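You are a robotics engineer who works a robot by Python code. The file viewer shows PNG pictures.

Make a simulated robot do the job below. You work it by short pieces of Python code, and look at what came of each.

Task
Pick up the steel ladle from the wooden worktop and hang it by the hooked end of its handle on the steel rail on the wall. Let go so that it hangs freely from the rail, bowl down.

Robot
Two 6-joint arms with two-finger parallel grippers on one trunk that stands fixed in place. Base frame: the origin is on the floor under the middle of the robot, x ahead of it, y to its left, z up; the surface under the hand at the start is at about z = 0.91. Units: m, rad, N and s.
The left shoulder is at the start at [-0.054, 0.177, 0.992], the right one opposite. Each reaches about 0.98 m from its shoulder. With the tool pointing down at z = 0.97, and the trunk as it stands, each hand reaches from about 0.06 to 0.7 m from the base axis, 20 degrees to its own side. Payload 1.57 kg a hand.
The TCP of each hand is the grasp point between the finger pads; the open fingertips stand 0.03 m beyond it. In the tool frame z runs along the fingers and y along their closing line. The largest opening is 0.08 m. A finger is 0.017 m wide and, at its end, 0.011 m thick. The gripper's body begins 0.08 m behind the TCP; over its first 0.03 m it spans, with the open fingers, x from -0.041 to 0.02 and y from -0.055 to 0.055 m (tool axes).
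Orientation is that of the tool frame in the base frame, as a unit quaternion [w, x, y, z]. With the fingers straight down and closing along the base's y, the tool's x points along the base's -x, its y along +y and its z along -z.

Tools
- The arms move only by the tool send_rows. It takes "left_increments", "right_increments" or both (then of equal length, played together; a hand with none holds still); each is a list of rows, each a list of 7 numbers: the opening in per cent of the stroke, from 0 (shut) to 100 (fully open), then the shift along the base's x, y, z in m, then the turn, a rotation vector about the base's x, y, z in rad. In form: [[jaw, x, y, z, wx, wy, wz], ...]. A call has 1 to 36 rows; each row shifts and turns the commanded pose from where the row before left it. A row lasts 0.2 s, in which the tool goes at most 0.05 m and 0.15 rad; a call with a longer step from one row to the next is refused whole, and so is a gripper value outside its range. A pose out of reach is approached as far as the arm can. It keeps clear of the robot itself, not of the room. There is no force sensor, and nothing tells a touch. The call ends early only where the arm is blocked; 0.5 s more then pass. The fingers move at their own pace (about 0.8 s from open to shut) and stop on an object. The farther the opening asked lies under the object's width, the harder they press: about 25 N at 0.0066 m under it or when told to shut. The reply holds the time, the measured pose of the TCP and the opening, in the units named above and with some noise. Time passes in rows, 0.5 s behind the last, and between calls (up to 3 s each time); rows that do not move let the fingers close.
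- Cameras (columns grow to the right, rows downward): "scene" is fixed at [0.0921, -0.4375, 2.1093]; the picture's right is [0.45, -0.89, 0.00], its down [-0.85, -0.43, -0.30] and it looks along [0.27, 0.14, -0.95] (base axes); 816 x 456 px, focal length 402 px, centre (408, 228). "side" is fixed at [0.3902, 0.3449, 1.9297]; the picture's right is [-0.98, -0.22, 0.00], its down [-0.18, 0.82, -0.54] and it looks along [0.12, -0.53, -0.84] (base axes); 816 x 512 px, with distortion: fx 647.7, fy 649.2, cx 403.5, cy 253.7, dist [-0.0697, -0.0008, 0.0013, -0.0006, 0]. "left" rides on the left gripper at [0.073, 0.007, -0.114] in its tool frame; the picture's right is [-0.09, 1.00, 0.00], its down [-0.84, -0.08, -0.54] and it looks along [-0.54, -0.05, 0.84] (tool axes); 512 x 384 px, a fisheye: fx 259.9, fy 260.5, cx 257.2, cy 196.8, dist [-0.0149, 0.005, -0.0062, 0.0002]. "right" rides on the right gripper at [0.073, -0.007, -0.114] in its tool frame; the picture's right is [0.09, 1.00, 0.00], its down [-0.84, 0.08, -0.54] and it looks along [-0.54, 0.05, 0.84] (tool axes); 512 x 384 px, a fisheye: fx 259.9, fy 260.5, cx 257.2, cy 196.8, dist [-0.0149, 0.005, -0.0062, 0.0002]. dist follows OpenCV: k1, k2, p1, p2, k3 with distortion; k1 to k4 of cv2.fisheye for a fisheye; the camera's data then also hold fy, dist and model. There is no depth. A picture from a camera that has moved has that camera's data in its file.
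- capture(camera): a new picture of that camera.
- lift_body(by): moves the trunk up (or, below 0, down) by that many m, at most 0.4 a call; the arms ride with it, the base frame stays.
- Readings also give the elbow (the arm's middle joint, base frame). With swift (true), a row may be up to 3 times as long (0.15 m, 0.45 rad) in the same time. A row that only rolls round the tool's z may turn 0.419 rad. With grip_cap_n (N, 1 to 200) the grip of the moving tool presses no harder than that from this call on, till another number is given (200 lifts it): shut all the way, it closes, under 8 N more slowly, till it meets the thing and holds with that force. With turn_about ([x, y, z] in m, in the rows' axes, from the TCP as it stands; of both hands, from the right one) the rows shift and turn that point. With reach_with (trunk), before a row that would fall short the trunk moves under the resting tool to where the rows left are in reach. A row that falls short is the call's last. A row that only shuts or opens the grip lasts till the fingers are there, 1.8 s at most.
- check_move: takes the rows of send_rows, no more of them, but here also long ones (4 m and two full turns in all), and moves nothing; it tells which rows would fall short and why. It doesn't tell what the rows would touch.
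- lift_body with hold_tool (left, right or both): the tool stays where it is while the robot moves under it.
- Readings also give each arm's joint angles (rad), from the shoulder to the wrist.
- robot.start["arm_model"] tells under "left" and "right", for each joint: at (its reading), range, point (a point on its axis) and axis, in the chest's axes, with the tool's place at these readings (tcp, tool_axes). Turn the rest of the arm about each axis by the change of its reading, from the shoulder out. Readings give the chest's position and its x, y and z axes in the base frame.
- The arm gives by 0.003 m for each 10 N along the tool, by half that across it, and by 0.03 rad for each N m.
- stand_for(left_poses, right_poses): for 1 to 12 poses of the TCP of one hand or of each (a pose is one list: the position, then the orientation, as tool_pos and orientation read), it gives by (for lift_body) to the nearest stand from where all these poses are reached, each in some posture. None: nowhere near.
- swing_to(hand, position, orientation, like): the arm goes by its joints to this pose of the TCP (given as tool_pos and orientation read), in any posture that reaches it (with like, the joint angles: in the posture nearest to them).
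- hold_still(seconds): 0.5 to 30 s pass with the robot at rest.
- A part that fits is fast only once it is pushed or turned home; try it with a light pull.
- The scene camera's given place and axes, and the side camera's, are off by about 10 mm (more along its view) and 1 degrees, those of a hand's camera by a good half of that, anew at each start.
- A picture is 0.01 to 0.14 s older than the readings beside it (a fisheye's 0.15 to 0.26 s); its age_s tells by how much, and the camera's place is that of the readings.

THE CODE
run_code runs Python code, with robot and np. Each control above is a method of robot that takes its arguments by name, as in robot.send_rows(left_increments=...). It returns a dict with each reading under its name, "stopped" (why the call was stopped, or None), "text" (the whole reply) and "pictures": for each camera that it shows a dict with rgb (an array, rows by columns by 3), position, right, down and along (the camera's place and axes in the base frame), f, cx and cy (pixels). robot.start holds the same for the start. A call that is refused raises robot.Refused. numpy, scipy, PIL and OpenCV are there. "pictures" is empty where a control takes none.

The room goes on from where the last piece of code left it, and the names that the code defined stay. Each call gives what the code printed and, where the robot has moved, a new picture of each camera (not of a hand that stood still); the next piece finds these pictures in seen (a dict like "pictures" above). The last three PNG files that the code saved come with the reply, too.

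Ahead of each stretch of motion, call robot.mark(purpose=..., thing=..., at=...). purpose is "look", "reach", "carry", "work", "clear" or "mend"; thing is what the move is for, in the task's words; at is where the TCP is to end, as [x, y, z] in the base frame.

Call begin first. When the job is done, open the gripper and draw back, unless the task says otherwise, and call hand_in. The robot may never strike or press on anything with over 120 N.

Request:
begin()

```text
The code runs in /workdir/runs/start0.
clock: 0.0
left_tool_pos: [0.3497, 0.004, 1.2856]
left_orientation: [0.001, -0.001, 1.0, 0.0]
left_opening: 0.08
left_joint angles: [-0.485, 0.14, 0.0, 0.777, -0.066, 1.445, 0.489]
left_elbow: [0.0358, 0.1527, 1.3236]
right_tool_pos: [0.3366, -0.3533, 1.2576]
right_orientation: [0.0, 0.001, 1.0, 0.0]
right_opening: 0.0803
right_joint angles: [0.504, 0.035, 0.0, 0.916, 0.07, 1.445, -0.508]
right_elbow: [0.0069, -0.1825, 1.3308]
trunk travel left (down, up): [-0.275, 0.053]
chest position: [-0.0843, 0.0001, 0.9967]
chest axes: [[0.9899, 0.0, -0.1418], [0.0, 1.0, 0.0], [0.1418, 0.0, 0.9899]]
at 0 s; pictures: scene, right, left, side
```

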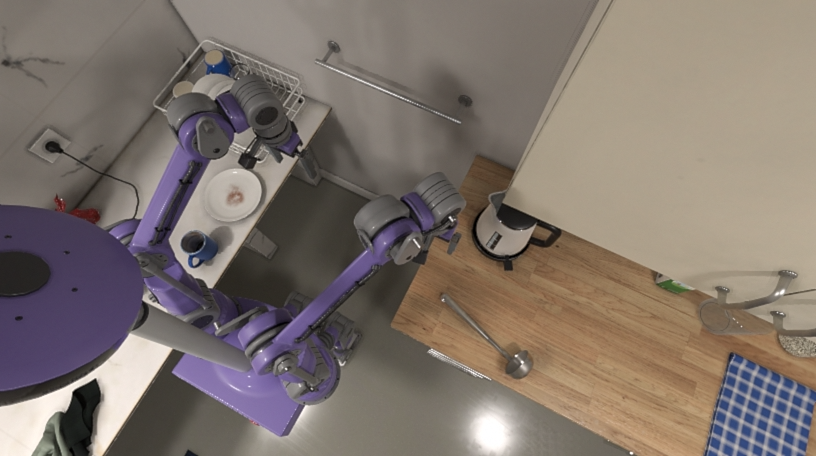

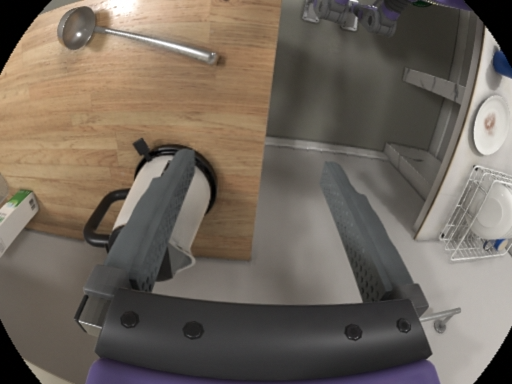

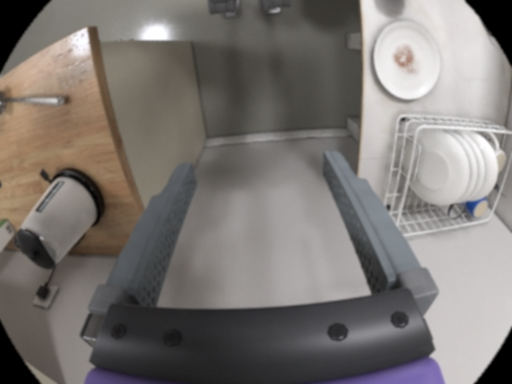

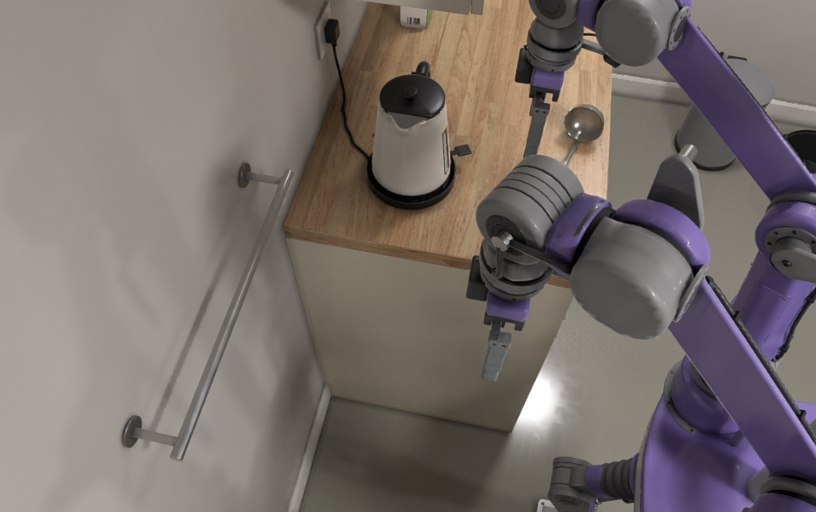

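```python
import numpy as np, cv2, json
from PIL import Image
S=robot.start
print(S.keys())
for k,p in S['pictures'].items():
    print(k,{a:(b if a!='rgb' else b.shape) for a,b in p.items()})
print(json.dumps(S['arm_model'],default=lambda o:np.asarray(o).tolist()))
def crop(p,box,s,name):
    im=Image.fromarray(np.asarray(p['rgb']).astype(np.uint8)).crop(box)
    im=im.resize((im.width*s,im.height*s),Image.BICUBIC); im.save(name); return im
P=S['pictures']
crop(P['scene'],(420,270,560,400),7,'a.png')
crop(P['right'],(40,0,240,90),6,'b.png')
crop(P['side'],(520,80,640,190),7,'c.png')
```

```text
dict_keys(['stopped', 'text', 'clock', 'left_tool_pos', 'left_orientation', 'left_opening', 'left_joint angles', 'left_elbow', 'right_tool_pos', 'right_orientation', 'right_opening', 'right_joint angles', 'right_elbow', 'trunk travel left (down, up)', 'chest position', 'chest axes', 'pictures', 'arm_model'])
scene {'position': array([ 0.0921, -0.4375,  2.1093]), 'right': array([ 0.4481, -0.894 ,  0.    ]), 'down': array([-0.8521, -0.4271, -0.3026]), 'along': array([ 0.2705,  0.1356, -0.9531]), 'f': 401.7, 'cx': 408.0, 'cy': 228.0, 'age_s': 0.095, 'rgb': (456, 816, 3)}
right {'position': array([ 0.2637, -0.3596,  1.3732]), 'right': array([-0.0923,  0.9957, -0.0015]), 'down': array([0.8365, 0.0783, 0.5423]), 'along': array([ 0.5401,  0.0488, -0.8402]), 'f': 259.9, 'cx': 257.2, 'cy': 196.8, 'fy': 260.5, 'dist': array([-0.0149,  0.005 , -0.0062,  0.0002]), 'model': 'fisheye', 'age_s': 0.251, 'rgb': (384, 512, 3)}
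left {'position': array([0.2775, 0.0103, 1.4029]), 'right': array([0.0928, 0.9956, 0.    ]), 'down': array([ 0.8363, -0.0779,  0.5428]), 'along': array([ 0.5405, -0.0504, -0.8399]), 'f': 259.9, 'cx': 257.2, 'cy': 196.8, 'fy': 260.5, 'dist': array([-0.0149,  0.005 , -0.0062,  0.0002]), 'model': 'fisheye', 'age_s': 0.235, 'rgb': (384, 512, 3)}
side {'position': array([0.3902, 0.3449, 1.9297]), 'right': array([-0.9764, -0.2159,  0.    ]), 'down': array([-0.1815,  0.821 , -0.5414]), 'along': array([ 0.1169, -0.5286, -0.8408]), 'f': 647.7, 'cx': 403.5, 'cy': 253.7, 'fy': 649.2, 'dist': array([-0.0697, -0.0008,  0.0013, -0.0006,  0.    ]), 'model': 'radial', 'age_s': 0.082, 'rgb': (512, 816, 3)}
{"left": {"at": [-0.48503, 0.13928, 0.0, 0.77685, -0.06667, 1.44478, 0.48904], "range": [[-2.25147, 2.25147], [-0.90757, 1.46608], [0.0, 0.0], [0.48869, 2.9147], [-2.86234, 2.86234], [-2.00713, 2.00713], [-3.00197, 3.00197]], "point": [[0.03, 0.1766, -0.1619], [0.03, 0.1766, 0.0], [0.0427, 0.1699, 0.102], [0.0722, 0.1543, 0.3399], [0.2687, 0.0508, 0.5658], [0.3571, 0.0042, 0.5658], [0.3663, 0.0042, 0.5014]], "axis": [[0.0, 0.0, 1.0], [0.0, 0.0, 0.0], [0.0, 0.0, 0.0], [0.0, 0.0, 0.0], [-0.8847, 0.4662, 0.0], [0.4652, 0.8827, 0.0666], [-0.1419, 0.0001, 0.9899]], "slides": [false, false, false, false, false, false, false], "tcp": [0.3883, 0.0041, 0.348], "tool_axes": [[-0.9899, 0.0001, -0.1419], [0.0001, 1.0, -0.0001], [0.1419, -0.0001, -0.9899]]}, "right": {"at": [0.50423, 0.03543, 0.0, 0.91612, 0.06929, 1.44601, -0.50859], "range": [[-2.25147, 2.25147], [-0.90757, 1.46608], [0.0, 0.0], [0.48869, 2.9147], [-2.86234, 2.86234], [-2.00713, 2.00713], [-3.00197, 3.00197]], "point": [[0.03, -0.1766, -0.1619], [0.03, -0.1766, 0.0], [0.0332, -0.1783, 0.1029], [0.0406, -0.1824, 0.343], [0.2606, -0.3038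, 0.5359], [0.3482, -0.3522, 0.5359], [0.3574, -0.3522, 0.4716]], "axis": [[0.0, 0.0, -1.0], [0.0, 0.0, 0.0], [0.0, 0.0, 0.0], [0.0, 0.0, 0.0], [0.8755, -0.4832, 0.0], [0.482, 0.8734, 0.0692], [0.1422, 0.0, -0.9898]], "slides": [false, false, false, false, false, false, false], "tcp": [0.3795, -0.3522, 0.3181], "tool_axes": [[-0.9898, 0.0, -0.1422], [0.0, 1.0, -0.0001], [0.1422, 0.0, -0.9898]]}}
at 0 s; pictures: a.png, b.png, c.png
```

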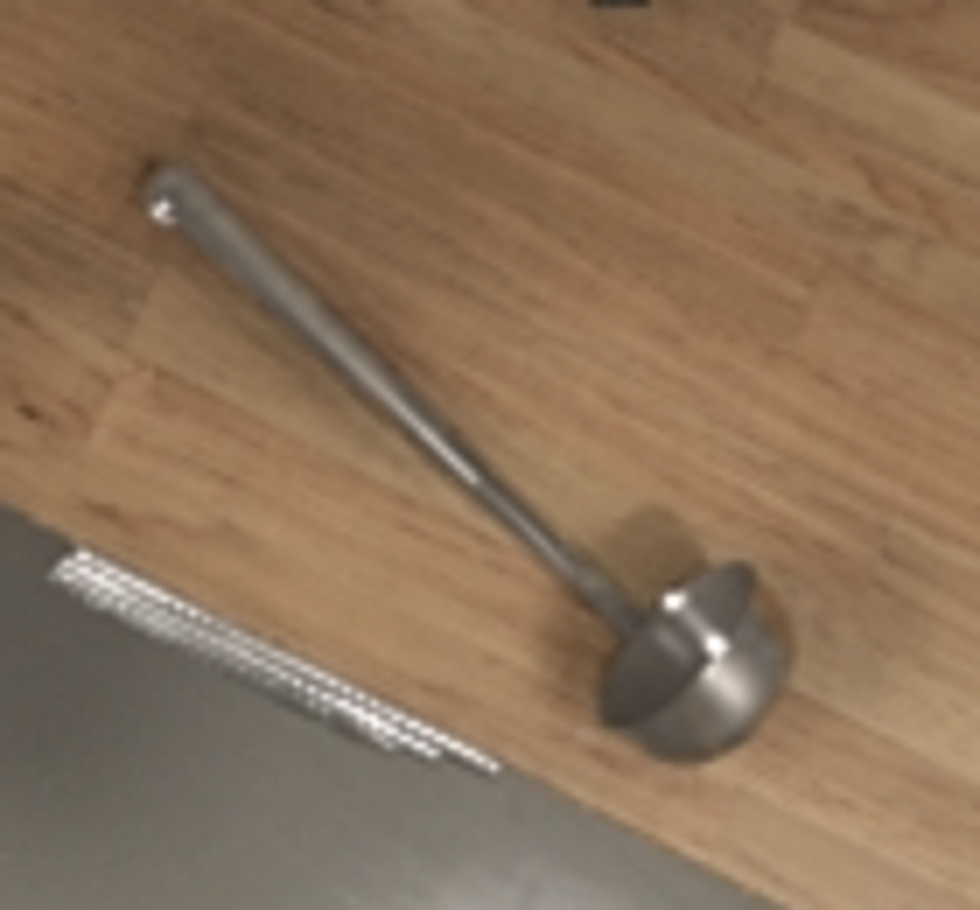

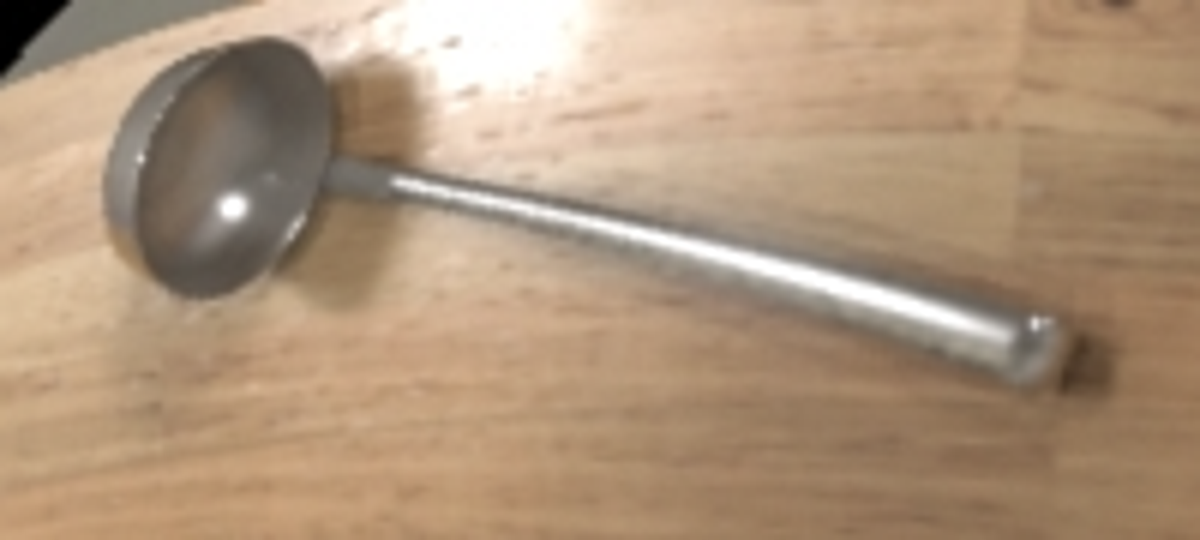

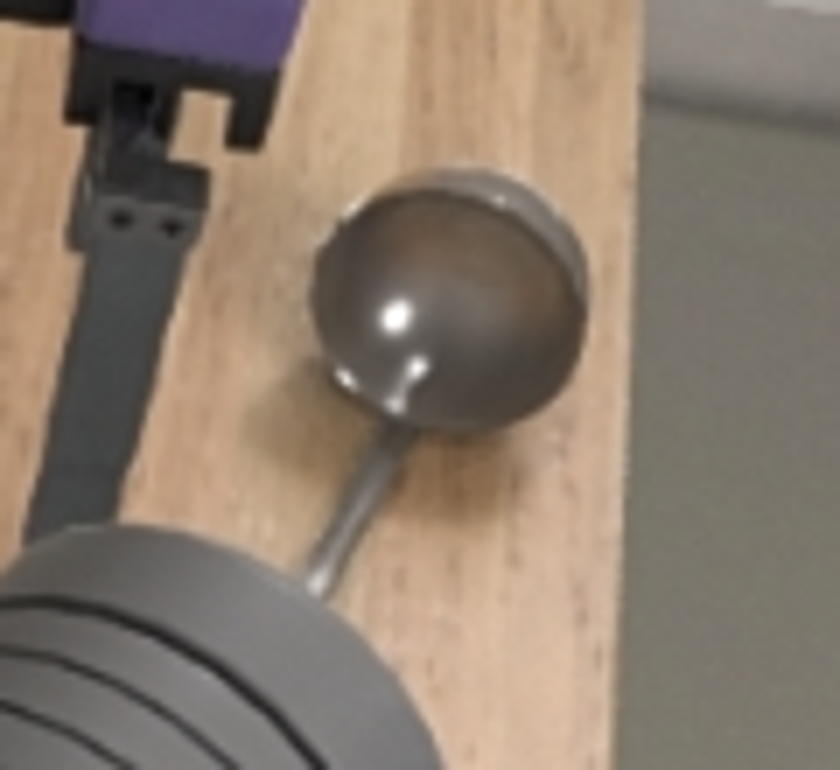

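```python
crop(P['left'],(0,70,100,130),10,'a.png')
crop(P['scene'],(300,20,490,140),6,'b.png')
crop(P['side'],(100,140,320,480),4,'c.png')
```

```text
at 0 s; pictures: a.png, b.png, c.png
```

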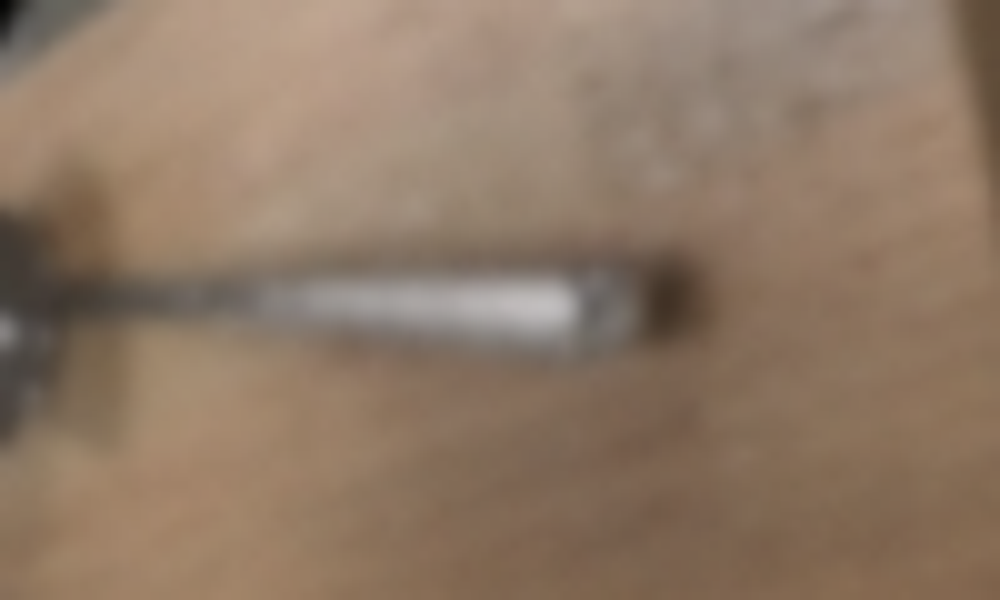

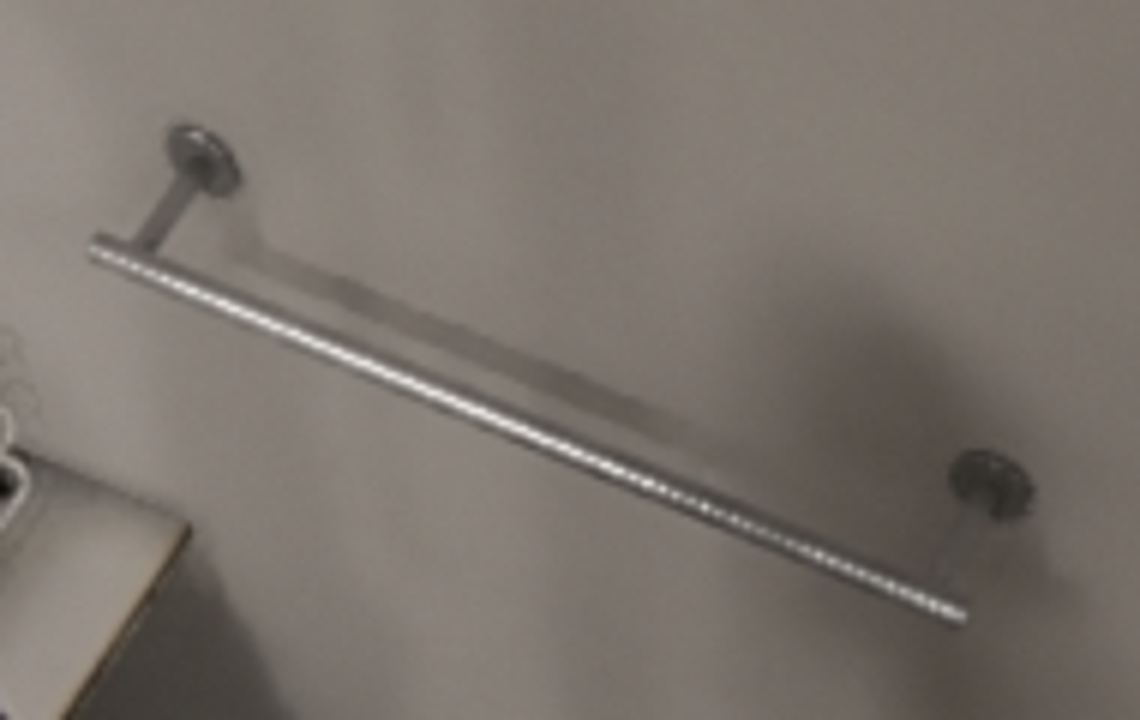

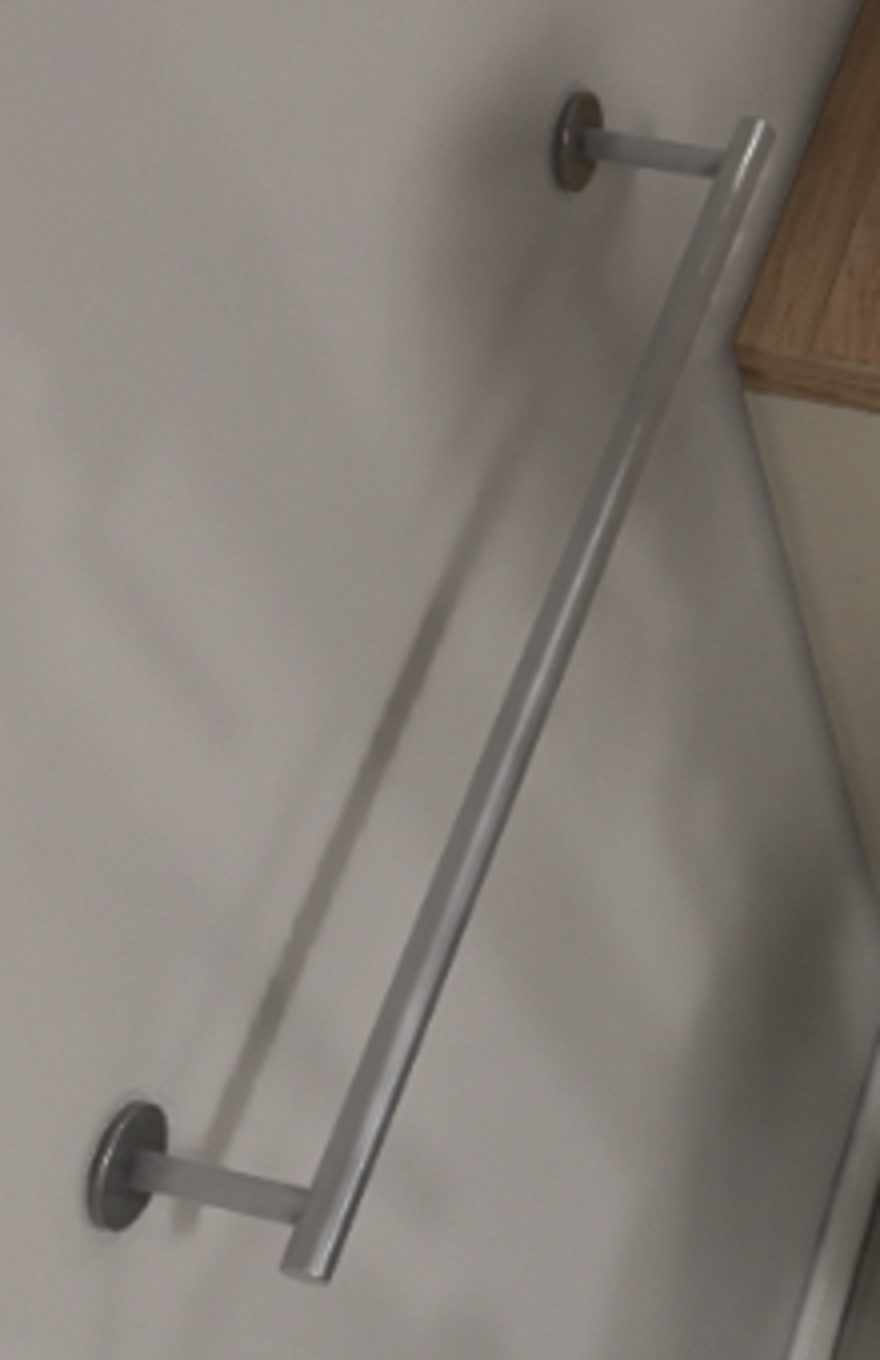

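```python
from scipy.spatial.transform import Rotation as Rot
from scipy.optimize import least_squares
np.set_printoptions(precision=4,suppress=True)
def camR(p):
    R=np.array([p['right'],p['down'],p['along']]).T
    u,s,vt=np.linalg.svd(R); return u@vt
def Kd(p):
    K=np.array([[p['f'],0,p['cx']],[0,p.get('fy',p['f']),p['cy']],[0,0,1.]])
    return K,p.get('dist',None),p.get('model',None)
def ray(p,uv):
    K,d,m=Kd(p); a=np.array(uv,float).reshape(1,1,2)
    if m=='fisheye':
        x=(uv[0]-K[0,2])/K[0,0]; y=(uv[1]-K[1,2])/K[1,1]; td=np.hypot(x,y); t=td
        for i in range(20):
            t=td/(1+d[0]*t**2+d[1]*t**4+d[2]*t**6+d[3]*t**8)
        v=np.array([np.sin(t)*x/td,np.sin(t)*y/td,np.cos(t)])
    else:
        n=cv2.undistortPoints(a,K,np.array(d,float) if d is not None else None).ravel()
        v=np.array([n[0],n[1],1.])
    v=camR(p)@v
    return np.array(p['position'],float),v/np.linalg.norm(v)
def proj(p,X):
    X=np.atleast_2d(np.array(X,float)); K,d,m=Kd(p)
    c=(X-np.array(p['position']))@camR(p)
    if m=='fisheye':
        r=np.hypot(c[:,0],c[:,1]); t=np.arctan2(r,c[:,2]); td=t*(1+d[0]*t**2+d[1]*t**4+d[2]*t**6+d[3]*t**8)
        return np.c_[K[0,0]*td*c[:,0]/r+K[0,2],K[1,1]*td*c[:,1]/r+K[1,2]]
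    uv,_=cv2.projectPoints(c.reshape(-1,1,3),np.zeros(3),np.zeros(3),K,np.array(d,float) if d is not None else None)
    return uv.reshape(-1,2)
def tri(obs):
    A=np.zeros((3,3));b=np.zeros(3)
    for p,uv in obs:
        o,v=ray(p,uv); M=np.eye(3)-np.outer(v,v); A+=M;b+=M@o
    X=np.linalg.solve(A,b)
    return X,[np.round(proj(p,X)[0]-np.array(uv),1) for p,uv in obs]
def onz(p,uv,z):
    o,v=ray(p,uv); return o+v*(z-o[2])/v[2]
def cp(box,s,xy): return (box[0]+(xy[0]+.5)/s-.5, box[1]+(xy[1]+.5)/s-.5)
sc,sd,rh,lh=P['scene'],P['side'],P['right'],P['left']
B1=(300,20);B2=(100,140)
print('rail left end',tri([(sc,cp(B1,6,(93,247))),(sd,cp(B2,4,(307,1273)))]))
print('rail right end',tri([(sc,cp(B1,6,(965,614))),(sd,cp(B2,4,(756,124)))]))
print('plate L',tri([(sc,cp(B1,6,(203,162))),(sd,cp(B2,4,(130,1166)))]))
print('plate R',tri([(sc,cp(B1,6,(991,486))),(sd,cp(B2,4,(579,142)))]))
print('handle end',tri([(sc,cp((420,270),7,(168,192))),(rh,cp((40,0),6,(1035,350))),(lh,cp((0,70),10,(605,310)))]))
print('neck',tri([(sc,cp((420,270),7,(625,622))),(rh,cp((40,0),6,(330,174))),(sd,cp((520,80),7,(402,425)))]))
for nm,p,uv in [('sc',sc,(391,325)),('lh',lh,(96,27)),('sc back',sc,(476,155)),('sd back',sd,(284,228)),('rh back',rh,(251,261))]:
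    print(nm,onz(p,uv,0.91))
crop(P['scene'],(370,130,570,350),5,'a.png')
crop(P['right'],(380,270,512,370),7,'b.png')
```

```text
rail left end (array([0.7204, 0.1908, 1.1103]), [array([-0.3,  0.4]), array([-1. , -0.7])])
rail right end (array([ 0.7238, -0.287 ,  1.1122]), [array([-0.2,  0.2]), array([-0.4, -0.3])])
plate L (array([0.7937, 0.1706, 1.105 ]), [array([-0.3,  0.5]), array([-1.2, -0.8])])
plate R (array([ 0.7966, -0.2678,  1.1061]), [array([-0.4,  0.6]), array([-1.1, -0.8])])
handle end (array([ 0.2877, -0.4483,  0.907 ]), [array([-2.9, -1.3]), array([-6.6,  0.8]), array([ 0.8, -0.9])])
neck (array([ 0.2166, -0.7083,  0.8595]), [array([-0.2,  0.7]), array([0.7, 4.4]), array([ 4. , -0.2])])
sc [ 0.1456 -0.3553  0.91  ]
lh [ 0.1593 -0.3053  0.91  ]
sc back [ 0.7614 -0.3549  0.91  ]
sd back [ 0.7694 -0.3039  0.91  ]
rh back [ 0.7595 -0.3305  0.91  ]
at 0 s; pictures: a.png, b.png
```

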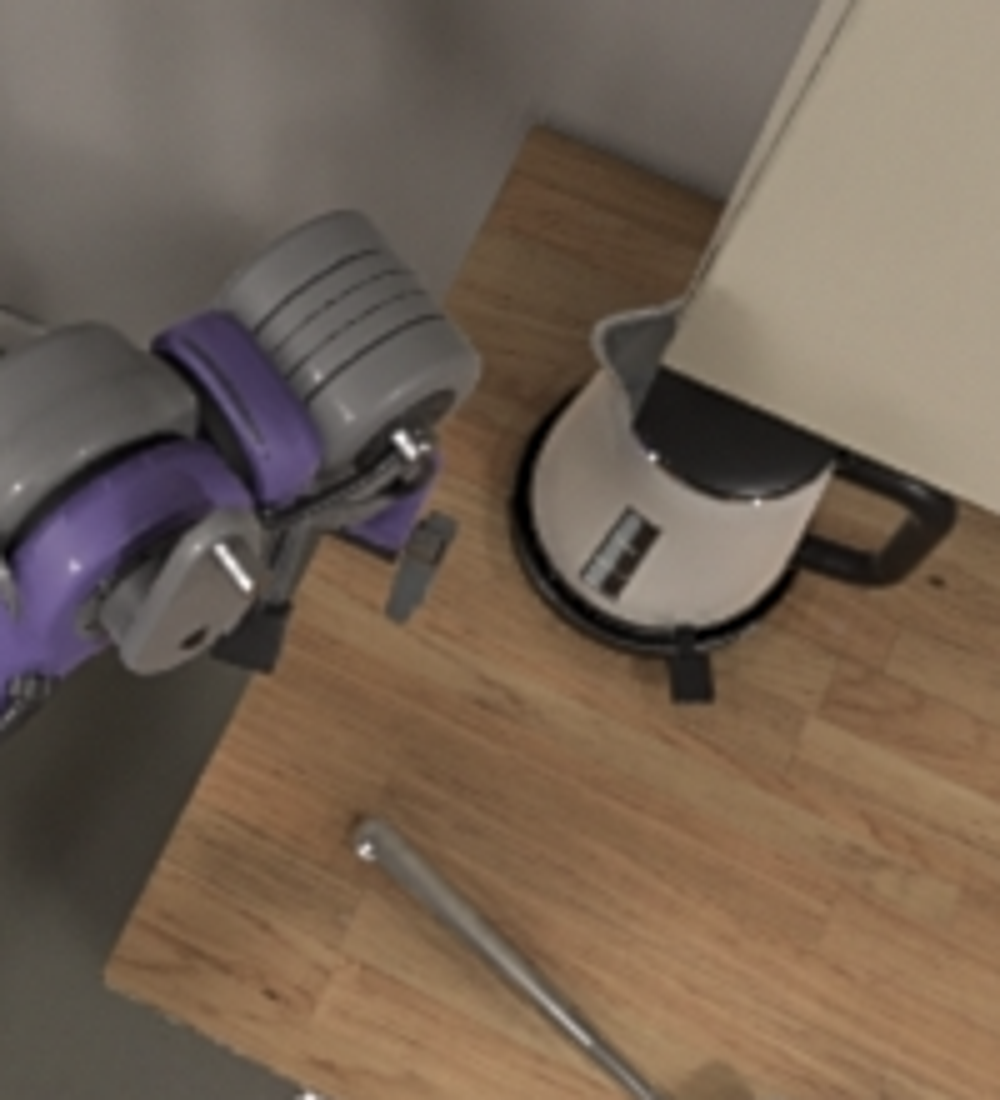

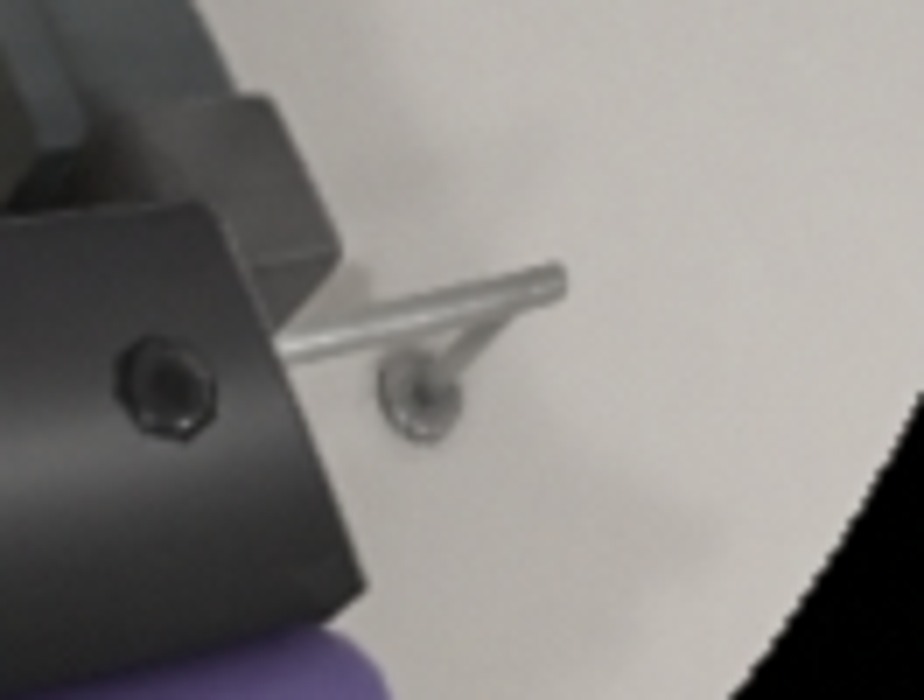

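```python
def cap(cam,n=1):
    ims=[];pos=[];
    for i in range(n):
        r=robot.capture(camera=cam); p=dict(r['pictures'][cam]); ims.append(np.asarray(p['rgb']).astype(np.float32))
    p['rgb']=np.mean(ims,0); p['read']={k:v for k,v in r.items() if k not in('pictures',)}
    return p
V0={c:cap(c,5) for c in ['scene','side','right','left']}
print(V0['right']['read'])
for c in ['right','left']: print({k:v for k,v in V0[c].items() if k not in('rgb','read')})
def ortho(p,z,x0,x1,y0,y1,res):
    xs=np.arange(x1,x0,-res); ys=np.arange(y1,y0,-res)
    X,Y=np.meshgrid(xs,ys,indexing='ij')
    uv=proj(p,np.c_[X.ravel(),Y.ravel(),np.full(X.size,z)]).astype(np.float32).reshape(X.shape+(2,))
    return cv2.remap(np.asarray(p['rgb']).astype(np.float32),uv[...,0],uv[...,1],cv2.INTER_CUBIC)
O={c:ortho(V0[c],0.91,0.1,0.82,-1.0,-0.28,0.0012) for c in V0}
im=np.vstack([np.hstack([O['scene'],O['side']]),np.hstack([O['right'],O['left']])])
Image.fromarray(np.clip(im,0,255).astype(np.uint8)).save('a.png')
```

```text
{'stopped': None, 'text': 'taken', 'taken': ''}
{'position': array([ 0.2637, -0.3596,  1.3732]), 'right': array([-0.0923,  0.9957, -0.0015]), 'down': array([0.8365, 0.0783, 0.5423]), 'along': array([ 0.5401,  0.0488, -0.8402]), 'f': 259.9, 'cx': 257.2, 'cy': 196.8, 'fy': 260.5, 'dist': array([-0.0149,  0.005 , -0.0062,  0.0002]), 'model': 'fisheye', 'age_s': 0.251}
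{'position': array([0.2775, 0.0103, 1.4029]), 'right': array([0.0928, 0.9956, 0.    ]), 'down': array([ 0.8363, -0.0779,  0.5428]), 'along': array([ 0.5405, -0.0504, -0.8399]), 'f': 259.9, 'cx': 257.2, 'cy': 196.8, 'fy': 260.5, 'dist': array([-0.0149,  0.005 , -0.0062,  0.0002]), 'model': 'fisheye', 'age_s': 0.235}
at 0 s; pictures: a.png
```

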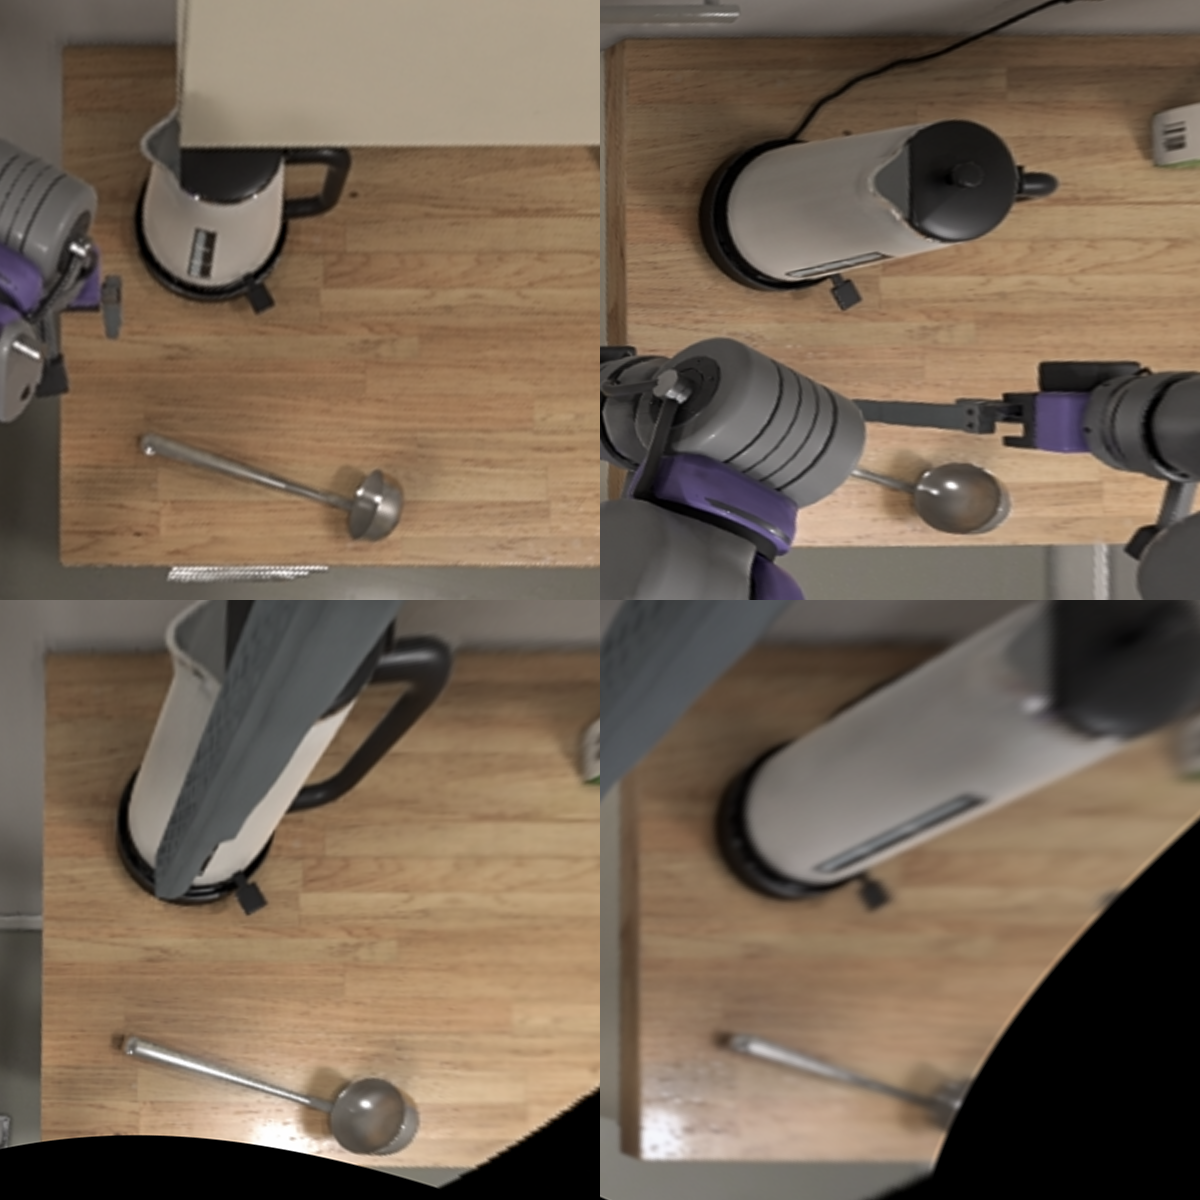

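```python
def hp(im,s1=1.2,s2=8):
    g=np.log(np.clip(im,5,255)).mean(2).astype(np.float32)
    return cv2.GaussianBlur(g,(0,0),s1)-cv2.GaussianBlur(g,(0,0),s2)
def woodmask(im):
    r,g,b=im[...,0],im[...,1],im[...,2]
    return ((r-b)/(r+1)>0.2)&(r>90)
def match(pa,pb,z,x0,x1,y0,y1,res,guess=(0,0),half=30,sr=14,step=25,thr=0.6,s1=1.2):
    A=ortho(pa,z,x0,x1,y0,y1,res);Bm=ortho(pb,z,x0,x1,y0,y1,res)
    ha,hb=hp(A,s1),hp(Bm,s1); ma=cv2.erode(woodmask(A).astype(np.uint8),np.ones((9,9)));mb=cv2.erode(woodmask(Bm).astype(np.uint8),np.ones((9,9)))
    out=[]
    H,W=ha.shape
    for i in range(half,H-half,step):
        for j in range(half,W-half,step):
            if ma[i-half:i+half+1,j-half:j+half+1].mean()<0.995: continue
            i2,j2=i+guess[0],j+guess[1]
            if i2-half-sr<0 or j2-half-sr<0 or i2+half+sr+1>H or j2+half+sr+1>W: continue
            c=cv2.matchTemplate(hb[i2-half-sr:i2+half+sr+1,j2-half-sr:j2+half+sr+1],ha[i-half:i+half+1,j-half:j+half+1],cv2.TM_CCOEFF_NORMED)
            a,b=np.unravel_index(c.argmax(),c.shape)
            if c[a,b]<thr or a in(0,2*sr) or b in(0,2*sr): continue
            da=.5*(c[a-1,b]-c[a+1,b])/(c[a-1,b]-2*c[a,b]+c[a+1,b]); db=.5*(c[a,b-1]-c[a,b+1])/(c[a,b-1]-2*c[a,b]+c[a,b+1])
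            ii,jj=i2+a-sr+da,j2+b-sr+db
            if mb[int(ii)-half:int(ii)+half+1,int(jj)-half:int(jj)+half+1].mean()<0.995: continue
            ua=proj(pa,[x1-i*res,y1-j*res,z])[0]; ub=proj(pb,[x1-ii*res,y1-jj*res,z])[0]
            out.append((ua,ub,c[a,b],i,j,ii-i,jj-j))
    return out
M={}
M['scene']=match(V0['right'],V0['scene'],0.91,0.1,0.82,-1.0,-0.28,0.0012,(-2,20))
M['side']=match(V0['right'],V0['side'],0.91,0.1,0.82,-1.0,-0.28,0.0012,(-12,-10))
M['left']=match(V0['right'],V0['left'],0.91,0.1,0.82,-1.0,-0.28,0.0012,(-3,0),s1=3,half=36)
for k in M:
    print(k,len(M[k]))
    for m in M[k][::max(1,len(M[k])//14)]: print('  ',np.round(m[2:],2))
crop(V0['side'],(460,260,560,400),8,'a.png')
crop(V0['side'],(500,40,600,180),8,'b.png')
crop(V0['scene'],(220,110,340,200),9,'c.png')
```

```text
scene 128
   [  0.81 205.   405.    -4.88  21.13]
   [  0.94 230.   455.    -4.79  21.97]
   [  0.94 255.   455.    -4.57  21.7 ]
   [  0.95 280.   430.    -4.09  21.34]
   [  0.98 305.   405.    -3.88  21.5 ]
   [  0.97 330.   380.    -3.58  21.43]
   [  0.94 355.   205.    -2.54  20.34]
   [  0.95 355.   430.    -3.56  21.55]
   [  0.96 380.   180.    -2.15  20.18]
   [  0.97 380.   405.    -3.2   21.54]
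   [  0.96 405.   230.    -2.09  20.82]
   [  0.94 405.   455.    -3.06  22.04]
   [  0.93 430.   355.    -2.45  21.74]
   [  0.88 455.   430.    -2.78  21.48]
   [  0.88 505.   455.    -2.43  21.99]
side 22
   [  0.61 155.   480.   -17.73  -2.56]
   [  0.78 205.   505.   -16.69  -8.9 ]
   [  0.79 230.   505.   -17.11  -9.41]
   [  0.88 305.    80.   -13.47 -16.  ]
   [  0.91 305.   355.   -16.59 -20.72]
   [  0.97 305.   380.   -16.87 -22.03]
   [  0.97 305.   405.   -17.05 -22.84]
   [  0.95 305.   430.   -17.34 -23.49]
   [  0.95 330.   330.   -16.63 -20.47]
   [  0.97 330.   355.   -16.88 -20.94]
   [  0.97 330.   380.   -17.06 -21.65]
   [  0.97 330.   405.   -17.35 -22.46]
   [  0.96 330.   430.   -17.65 -22.86]
   [  0.87 355.   305.   -16.25 -18.84]
   [  0.96 355.   330.   -16.78 -20.38]
   [  0.97 355.   355.   -17.02 -20.79]
   [  0.96 355.   380.   -17.28 -21.38]
   [  0.97 355.   405.   -17.76 -22.05]
   [  0.71 380.   305.   -17.14 -19.07]
   [  0.79 380.   330.   -17.65 -19.7 ]
   [  0.8  380.   355.   -18.01 -20.39]
   [  0.6  380.   380.   -18.53 -21.6 ]
left 53
   [  0.93 236.   486.    -5.44  -3.43]
   [  0.93 261.   461.    -5.39  -4.4 ]
   [  0.96 286.   411.    -5.12  -2.5 ]
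   [  0.94 311.   336.    -4.89  -0.68]
   [  0.97 311.   411.    -5.05  -2.27]
   [  0.98 336.   111.    -3.83  -1.98]
   [  0.94 336.   386.    -4.97  -2.14]
   [  0.96 361.   111.    -3.71  -1.57]
   [  0.95 361.   186.    -3.9   -1.29]
   [  0.89 361.   261.    -4.15  -1.67]
   [  0.92 361.   336.    -4.84  -2.29]
   [  0.96 386.    86.    -3.6   -1.26]
   [  0.9 386.  161.   -3.8  -1.1]
   [  0.94 386.   236.    -4.17  -1.28]
   [  0.88 386.   311.    -4.6   -2.19]
   [  0.9  411.   236.    -4.18  -0.98]
   [  0.86 411.   311.    -4.41  -2.09]
   [  0.91 436.   311.    -4.24  -0.48]
at 0 s; pictures: a.png, b.png, c.png
```

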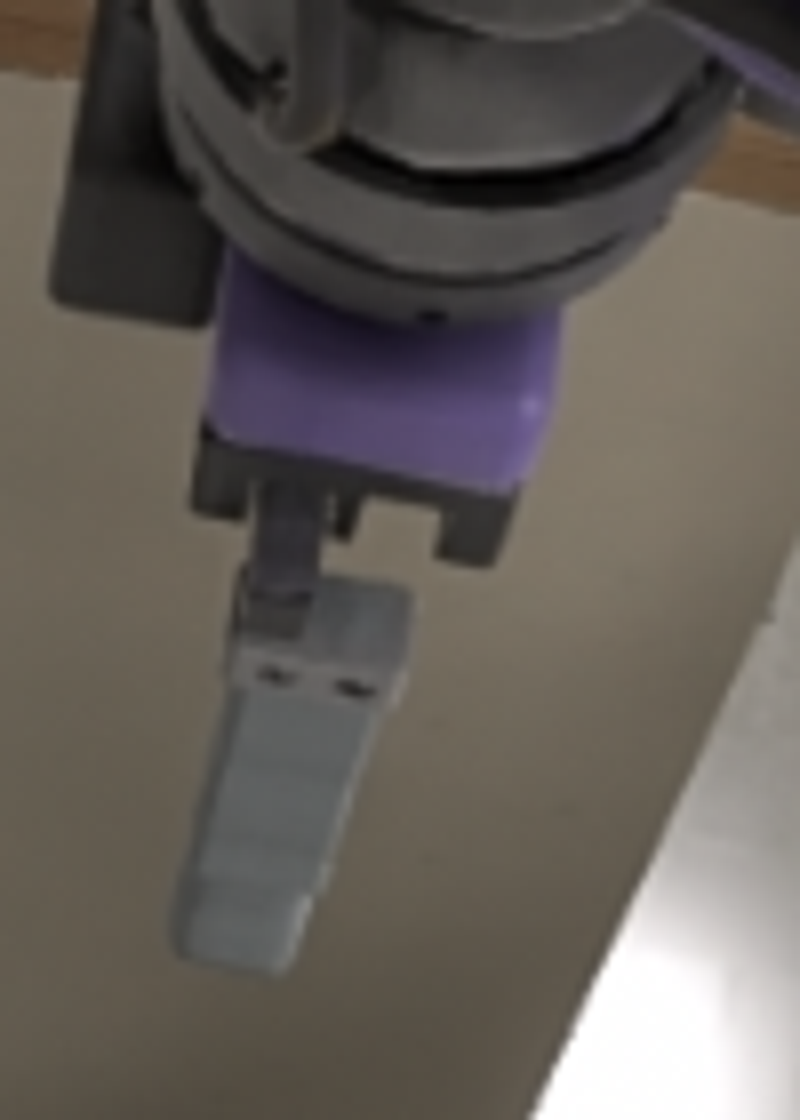

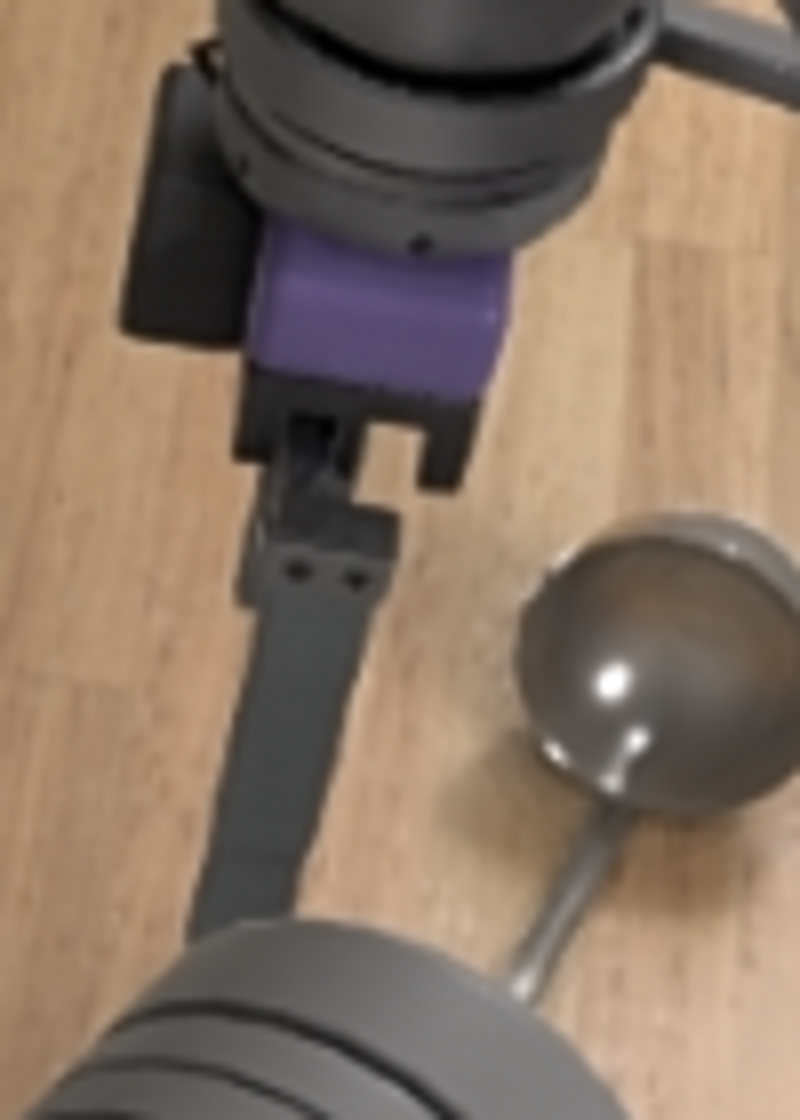

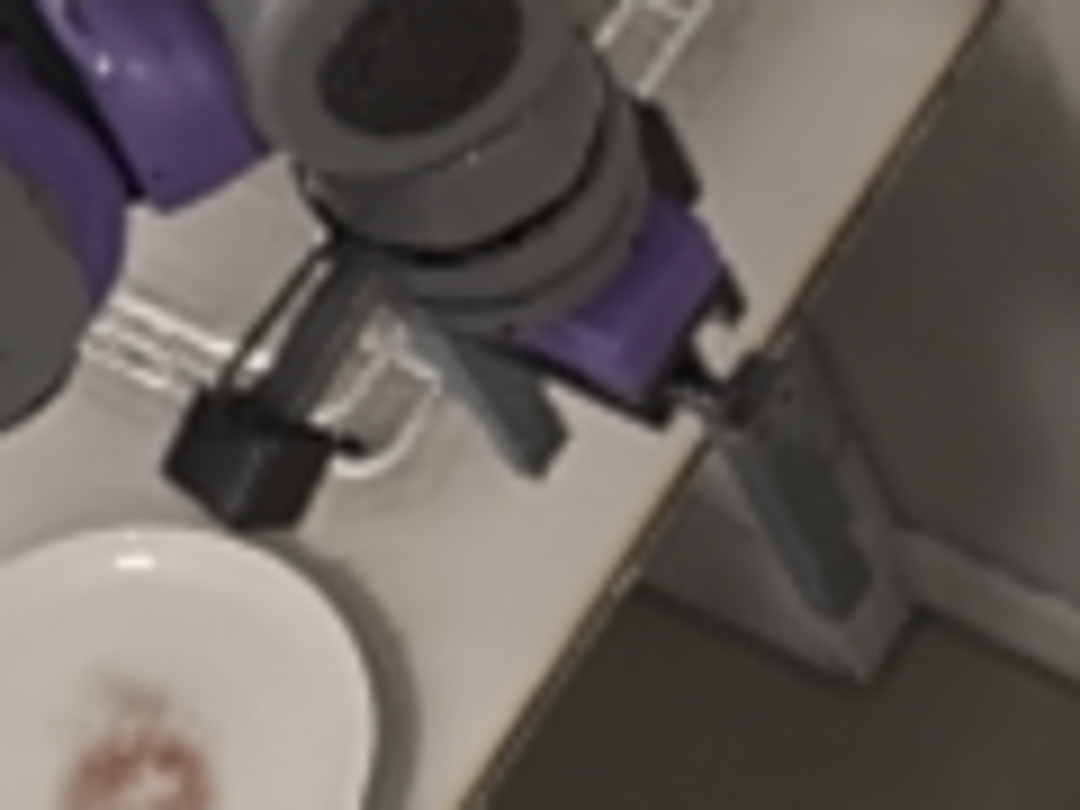

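```python
M['side']=match(V0['right'],V0['side'],0.91,0.1,0.82,-1.0,-0.28,0.0012,(-15,-21),thr=0.8)
print(len(M['side']))
def sheet(items,name,cols=3,s=10,h=20):
    tiles=[]
    for p,uv in items:
        u,v=int(round(uv[0])),int(round(uv[1]))
        im=Image.fromarray(np.clip(p['rgb'],0,255).astype(np.uint8)).crop((u-h,v-h,u+h,v+h)).resize((2*h*s,2*h*s),Image.BICUBIC)
        a=np.array(im).copy()
        x,y=(uv[0]-(u-h)+.5)*s-.5,(uv[1]-(v-h)+.5)*s-.5
        cv2.circle(a,(int(round(x)),int(round(y))),3,(255,0,0),1)
        cv2.putText(a,'%d,%d'%(u-h,v-h),(3,14),0,0.45,(255,255,0),1)
        tiles.append(a)
    while len(tiles)%cols: tiles.append(np.zeros_like(tiles[0]))
    Image.fromarray(np.vstack([np.hstack(tiles[i:i+cols]) for i in range(0,len(tiles),cols)])).save(name)
sc,sd,rh,lh=V0['scene'],V0['side'],V0['right'],V0['left']
sheet([(sc,(235,197)),(lh,(404,57)),(rh,(490,122)),(sc,(331,107)),(rh,(416,238)),(sc,(450,252)),(rh,(186,152)),(rh,(330,164)),(rh,(460,310))],'a.png')
```

```text
40
at 0 s; pictures: a.png
```

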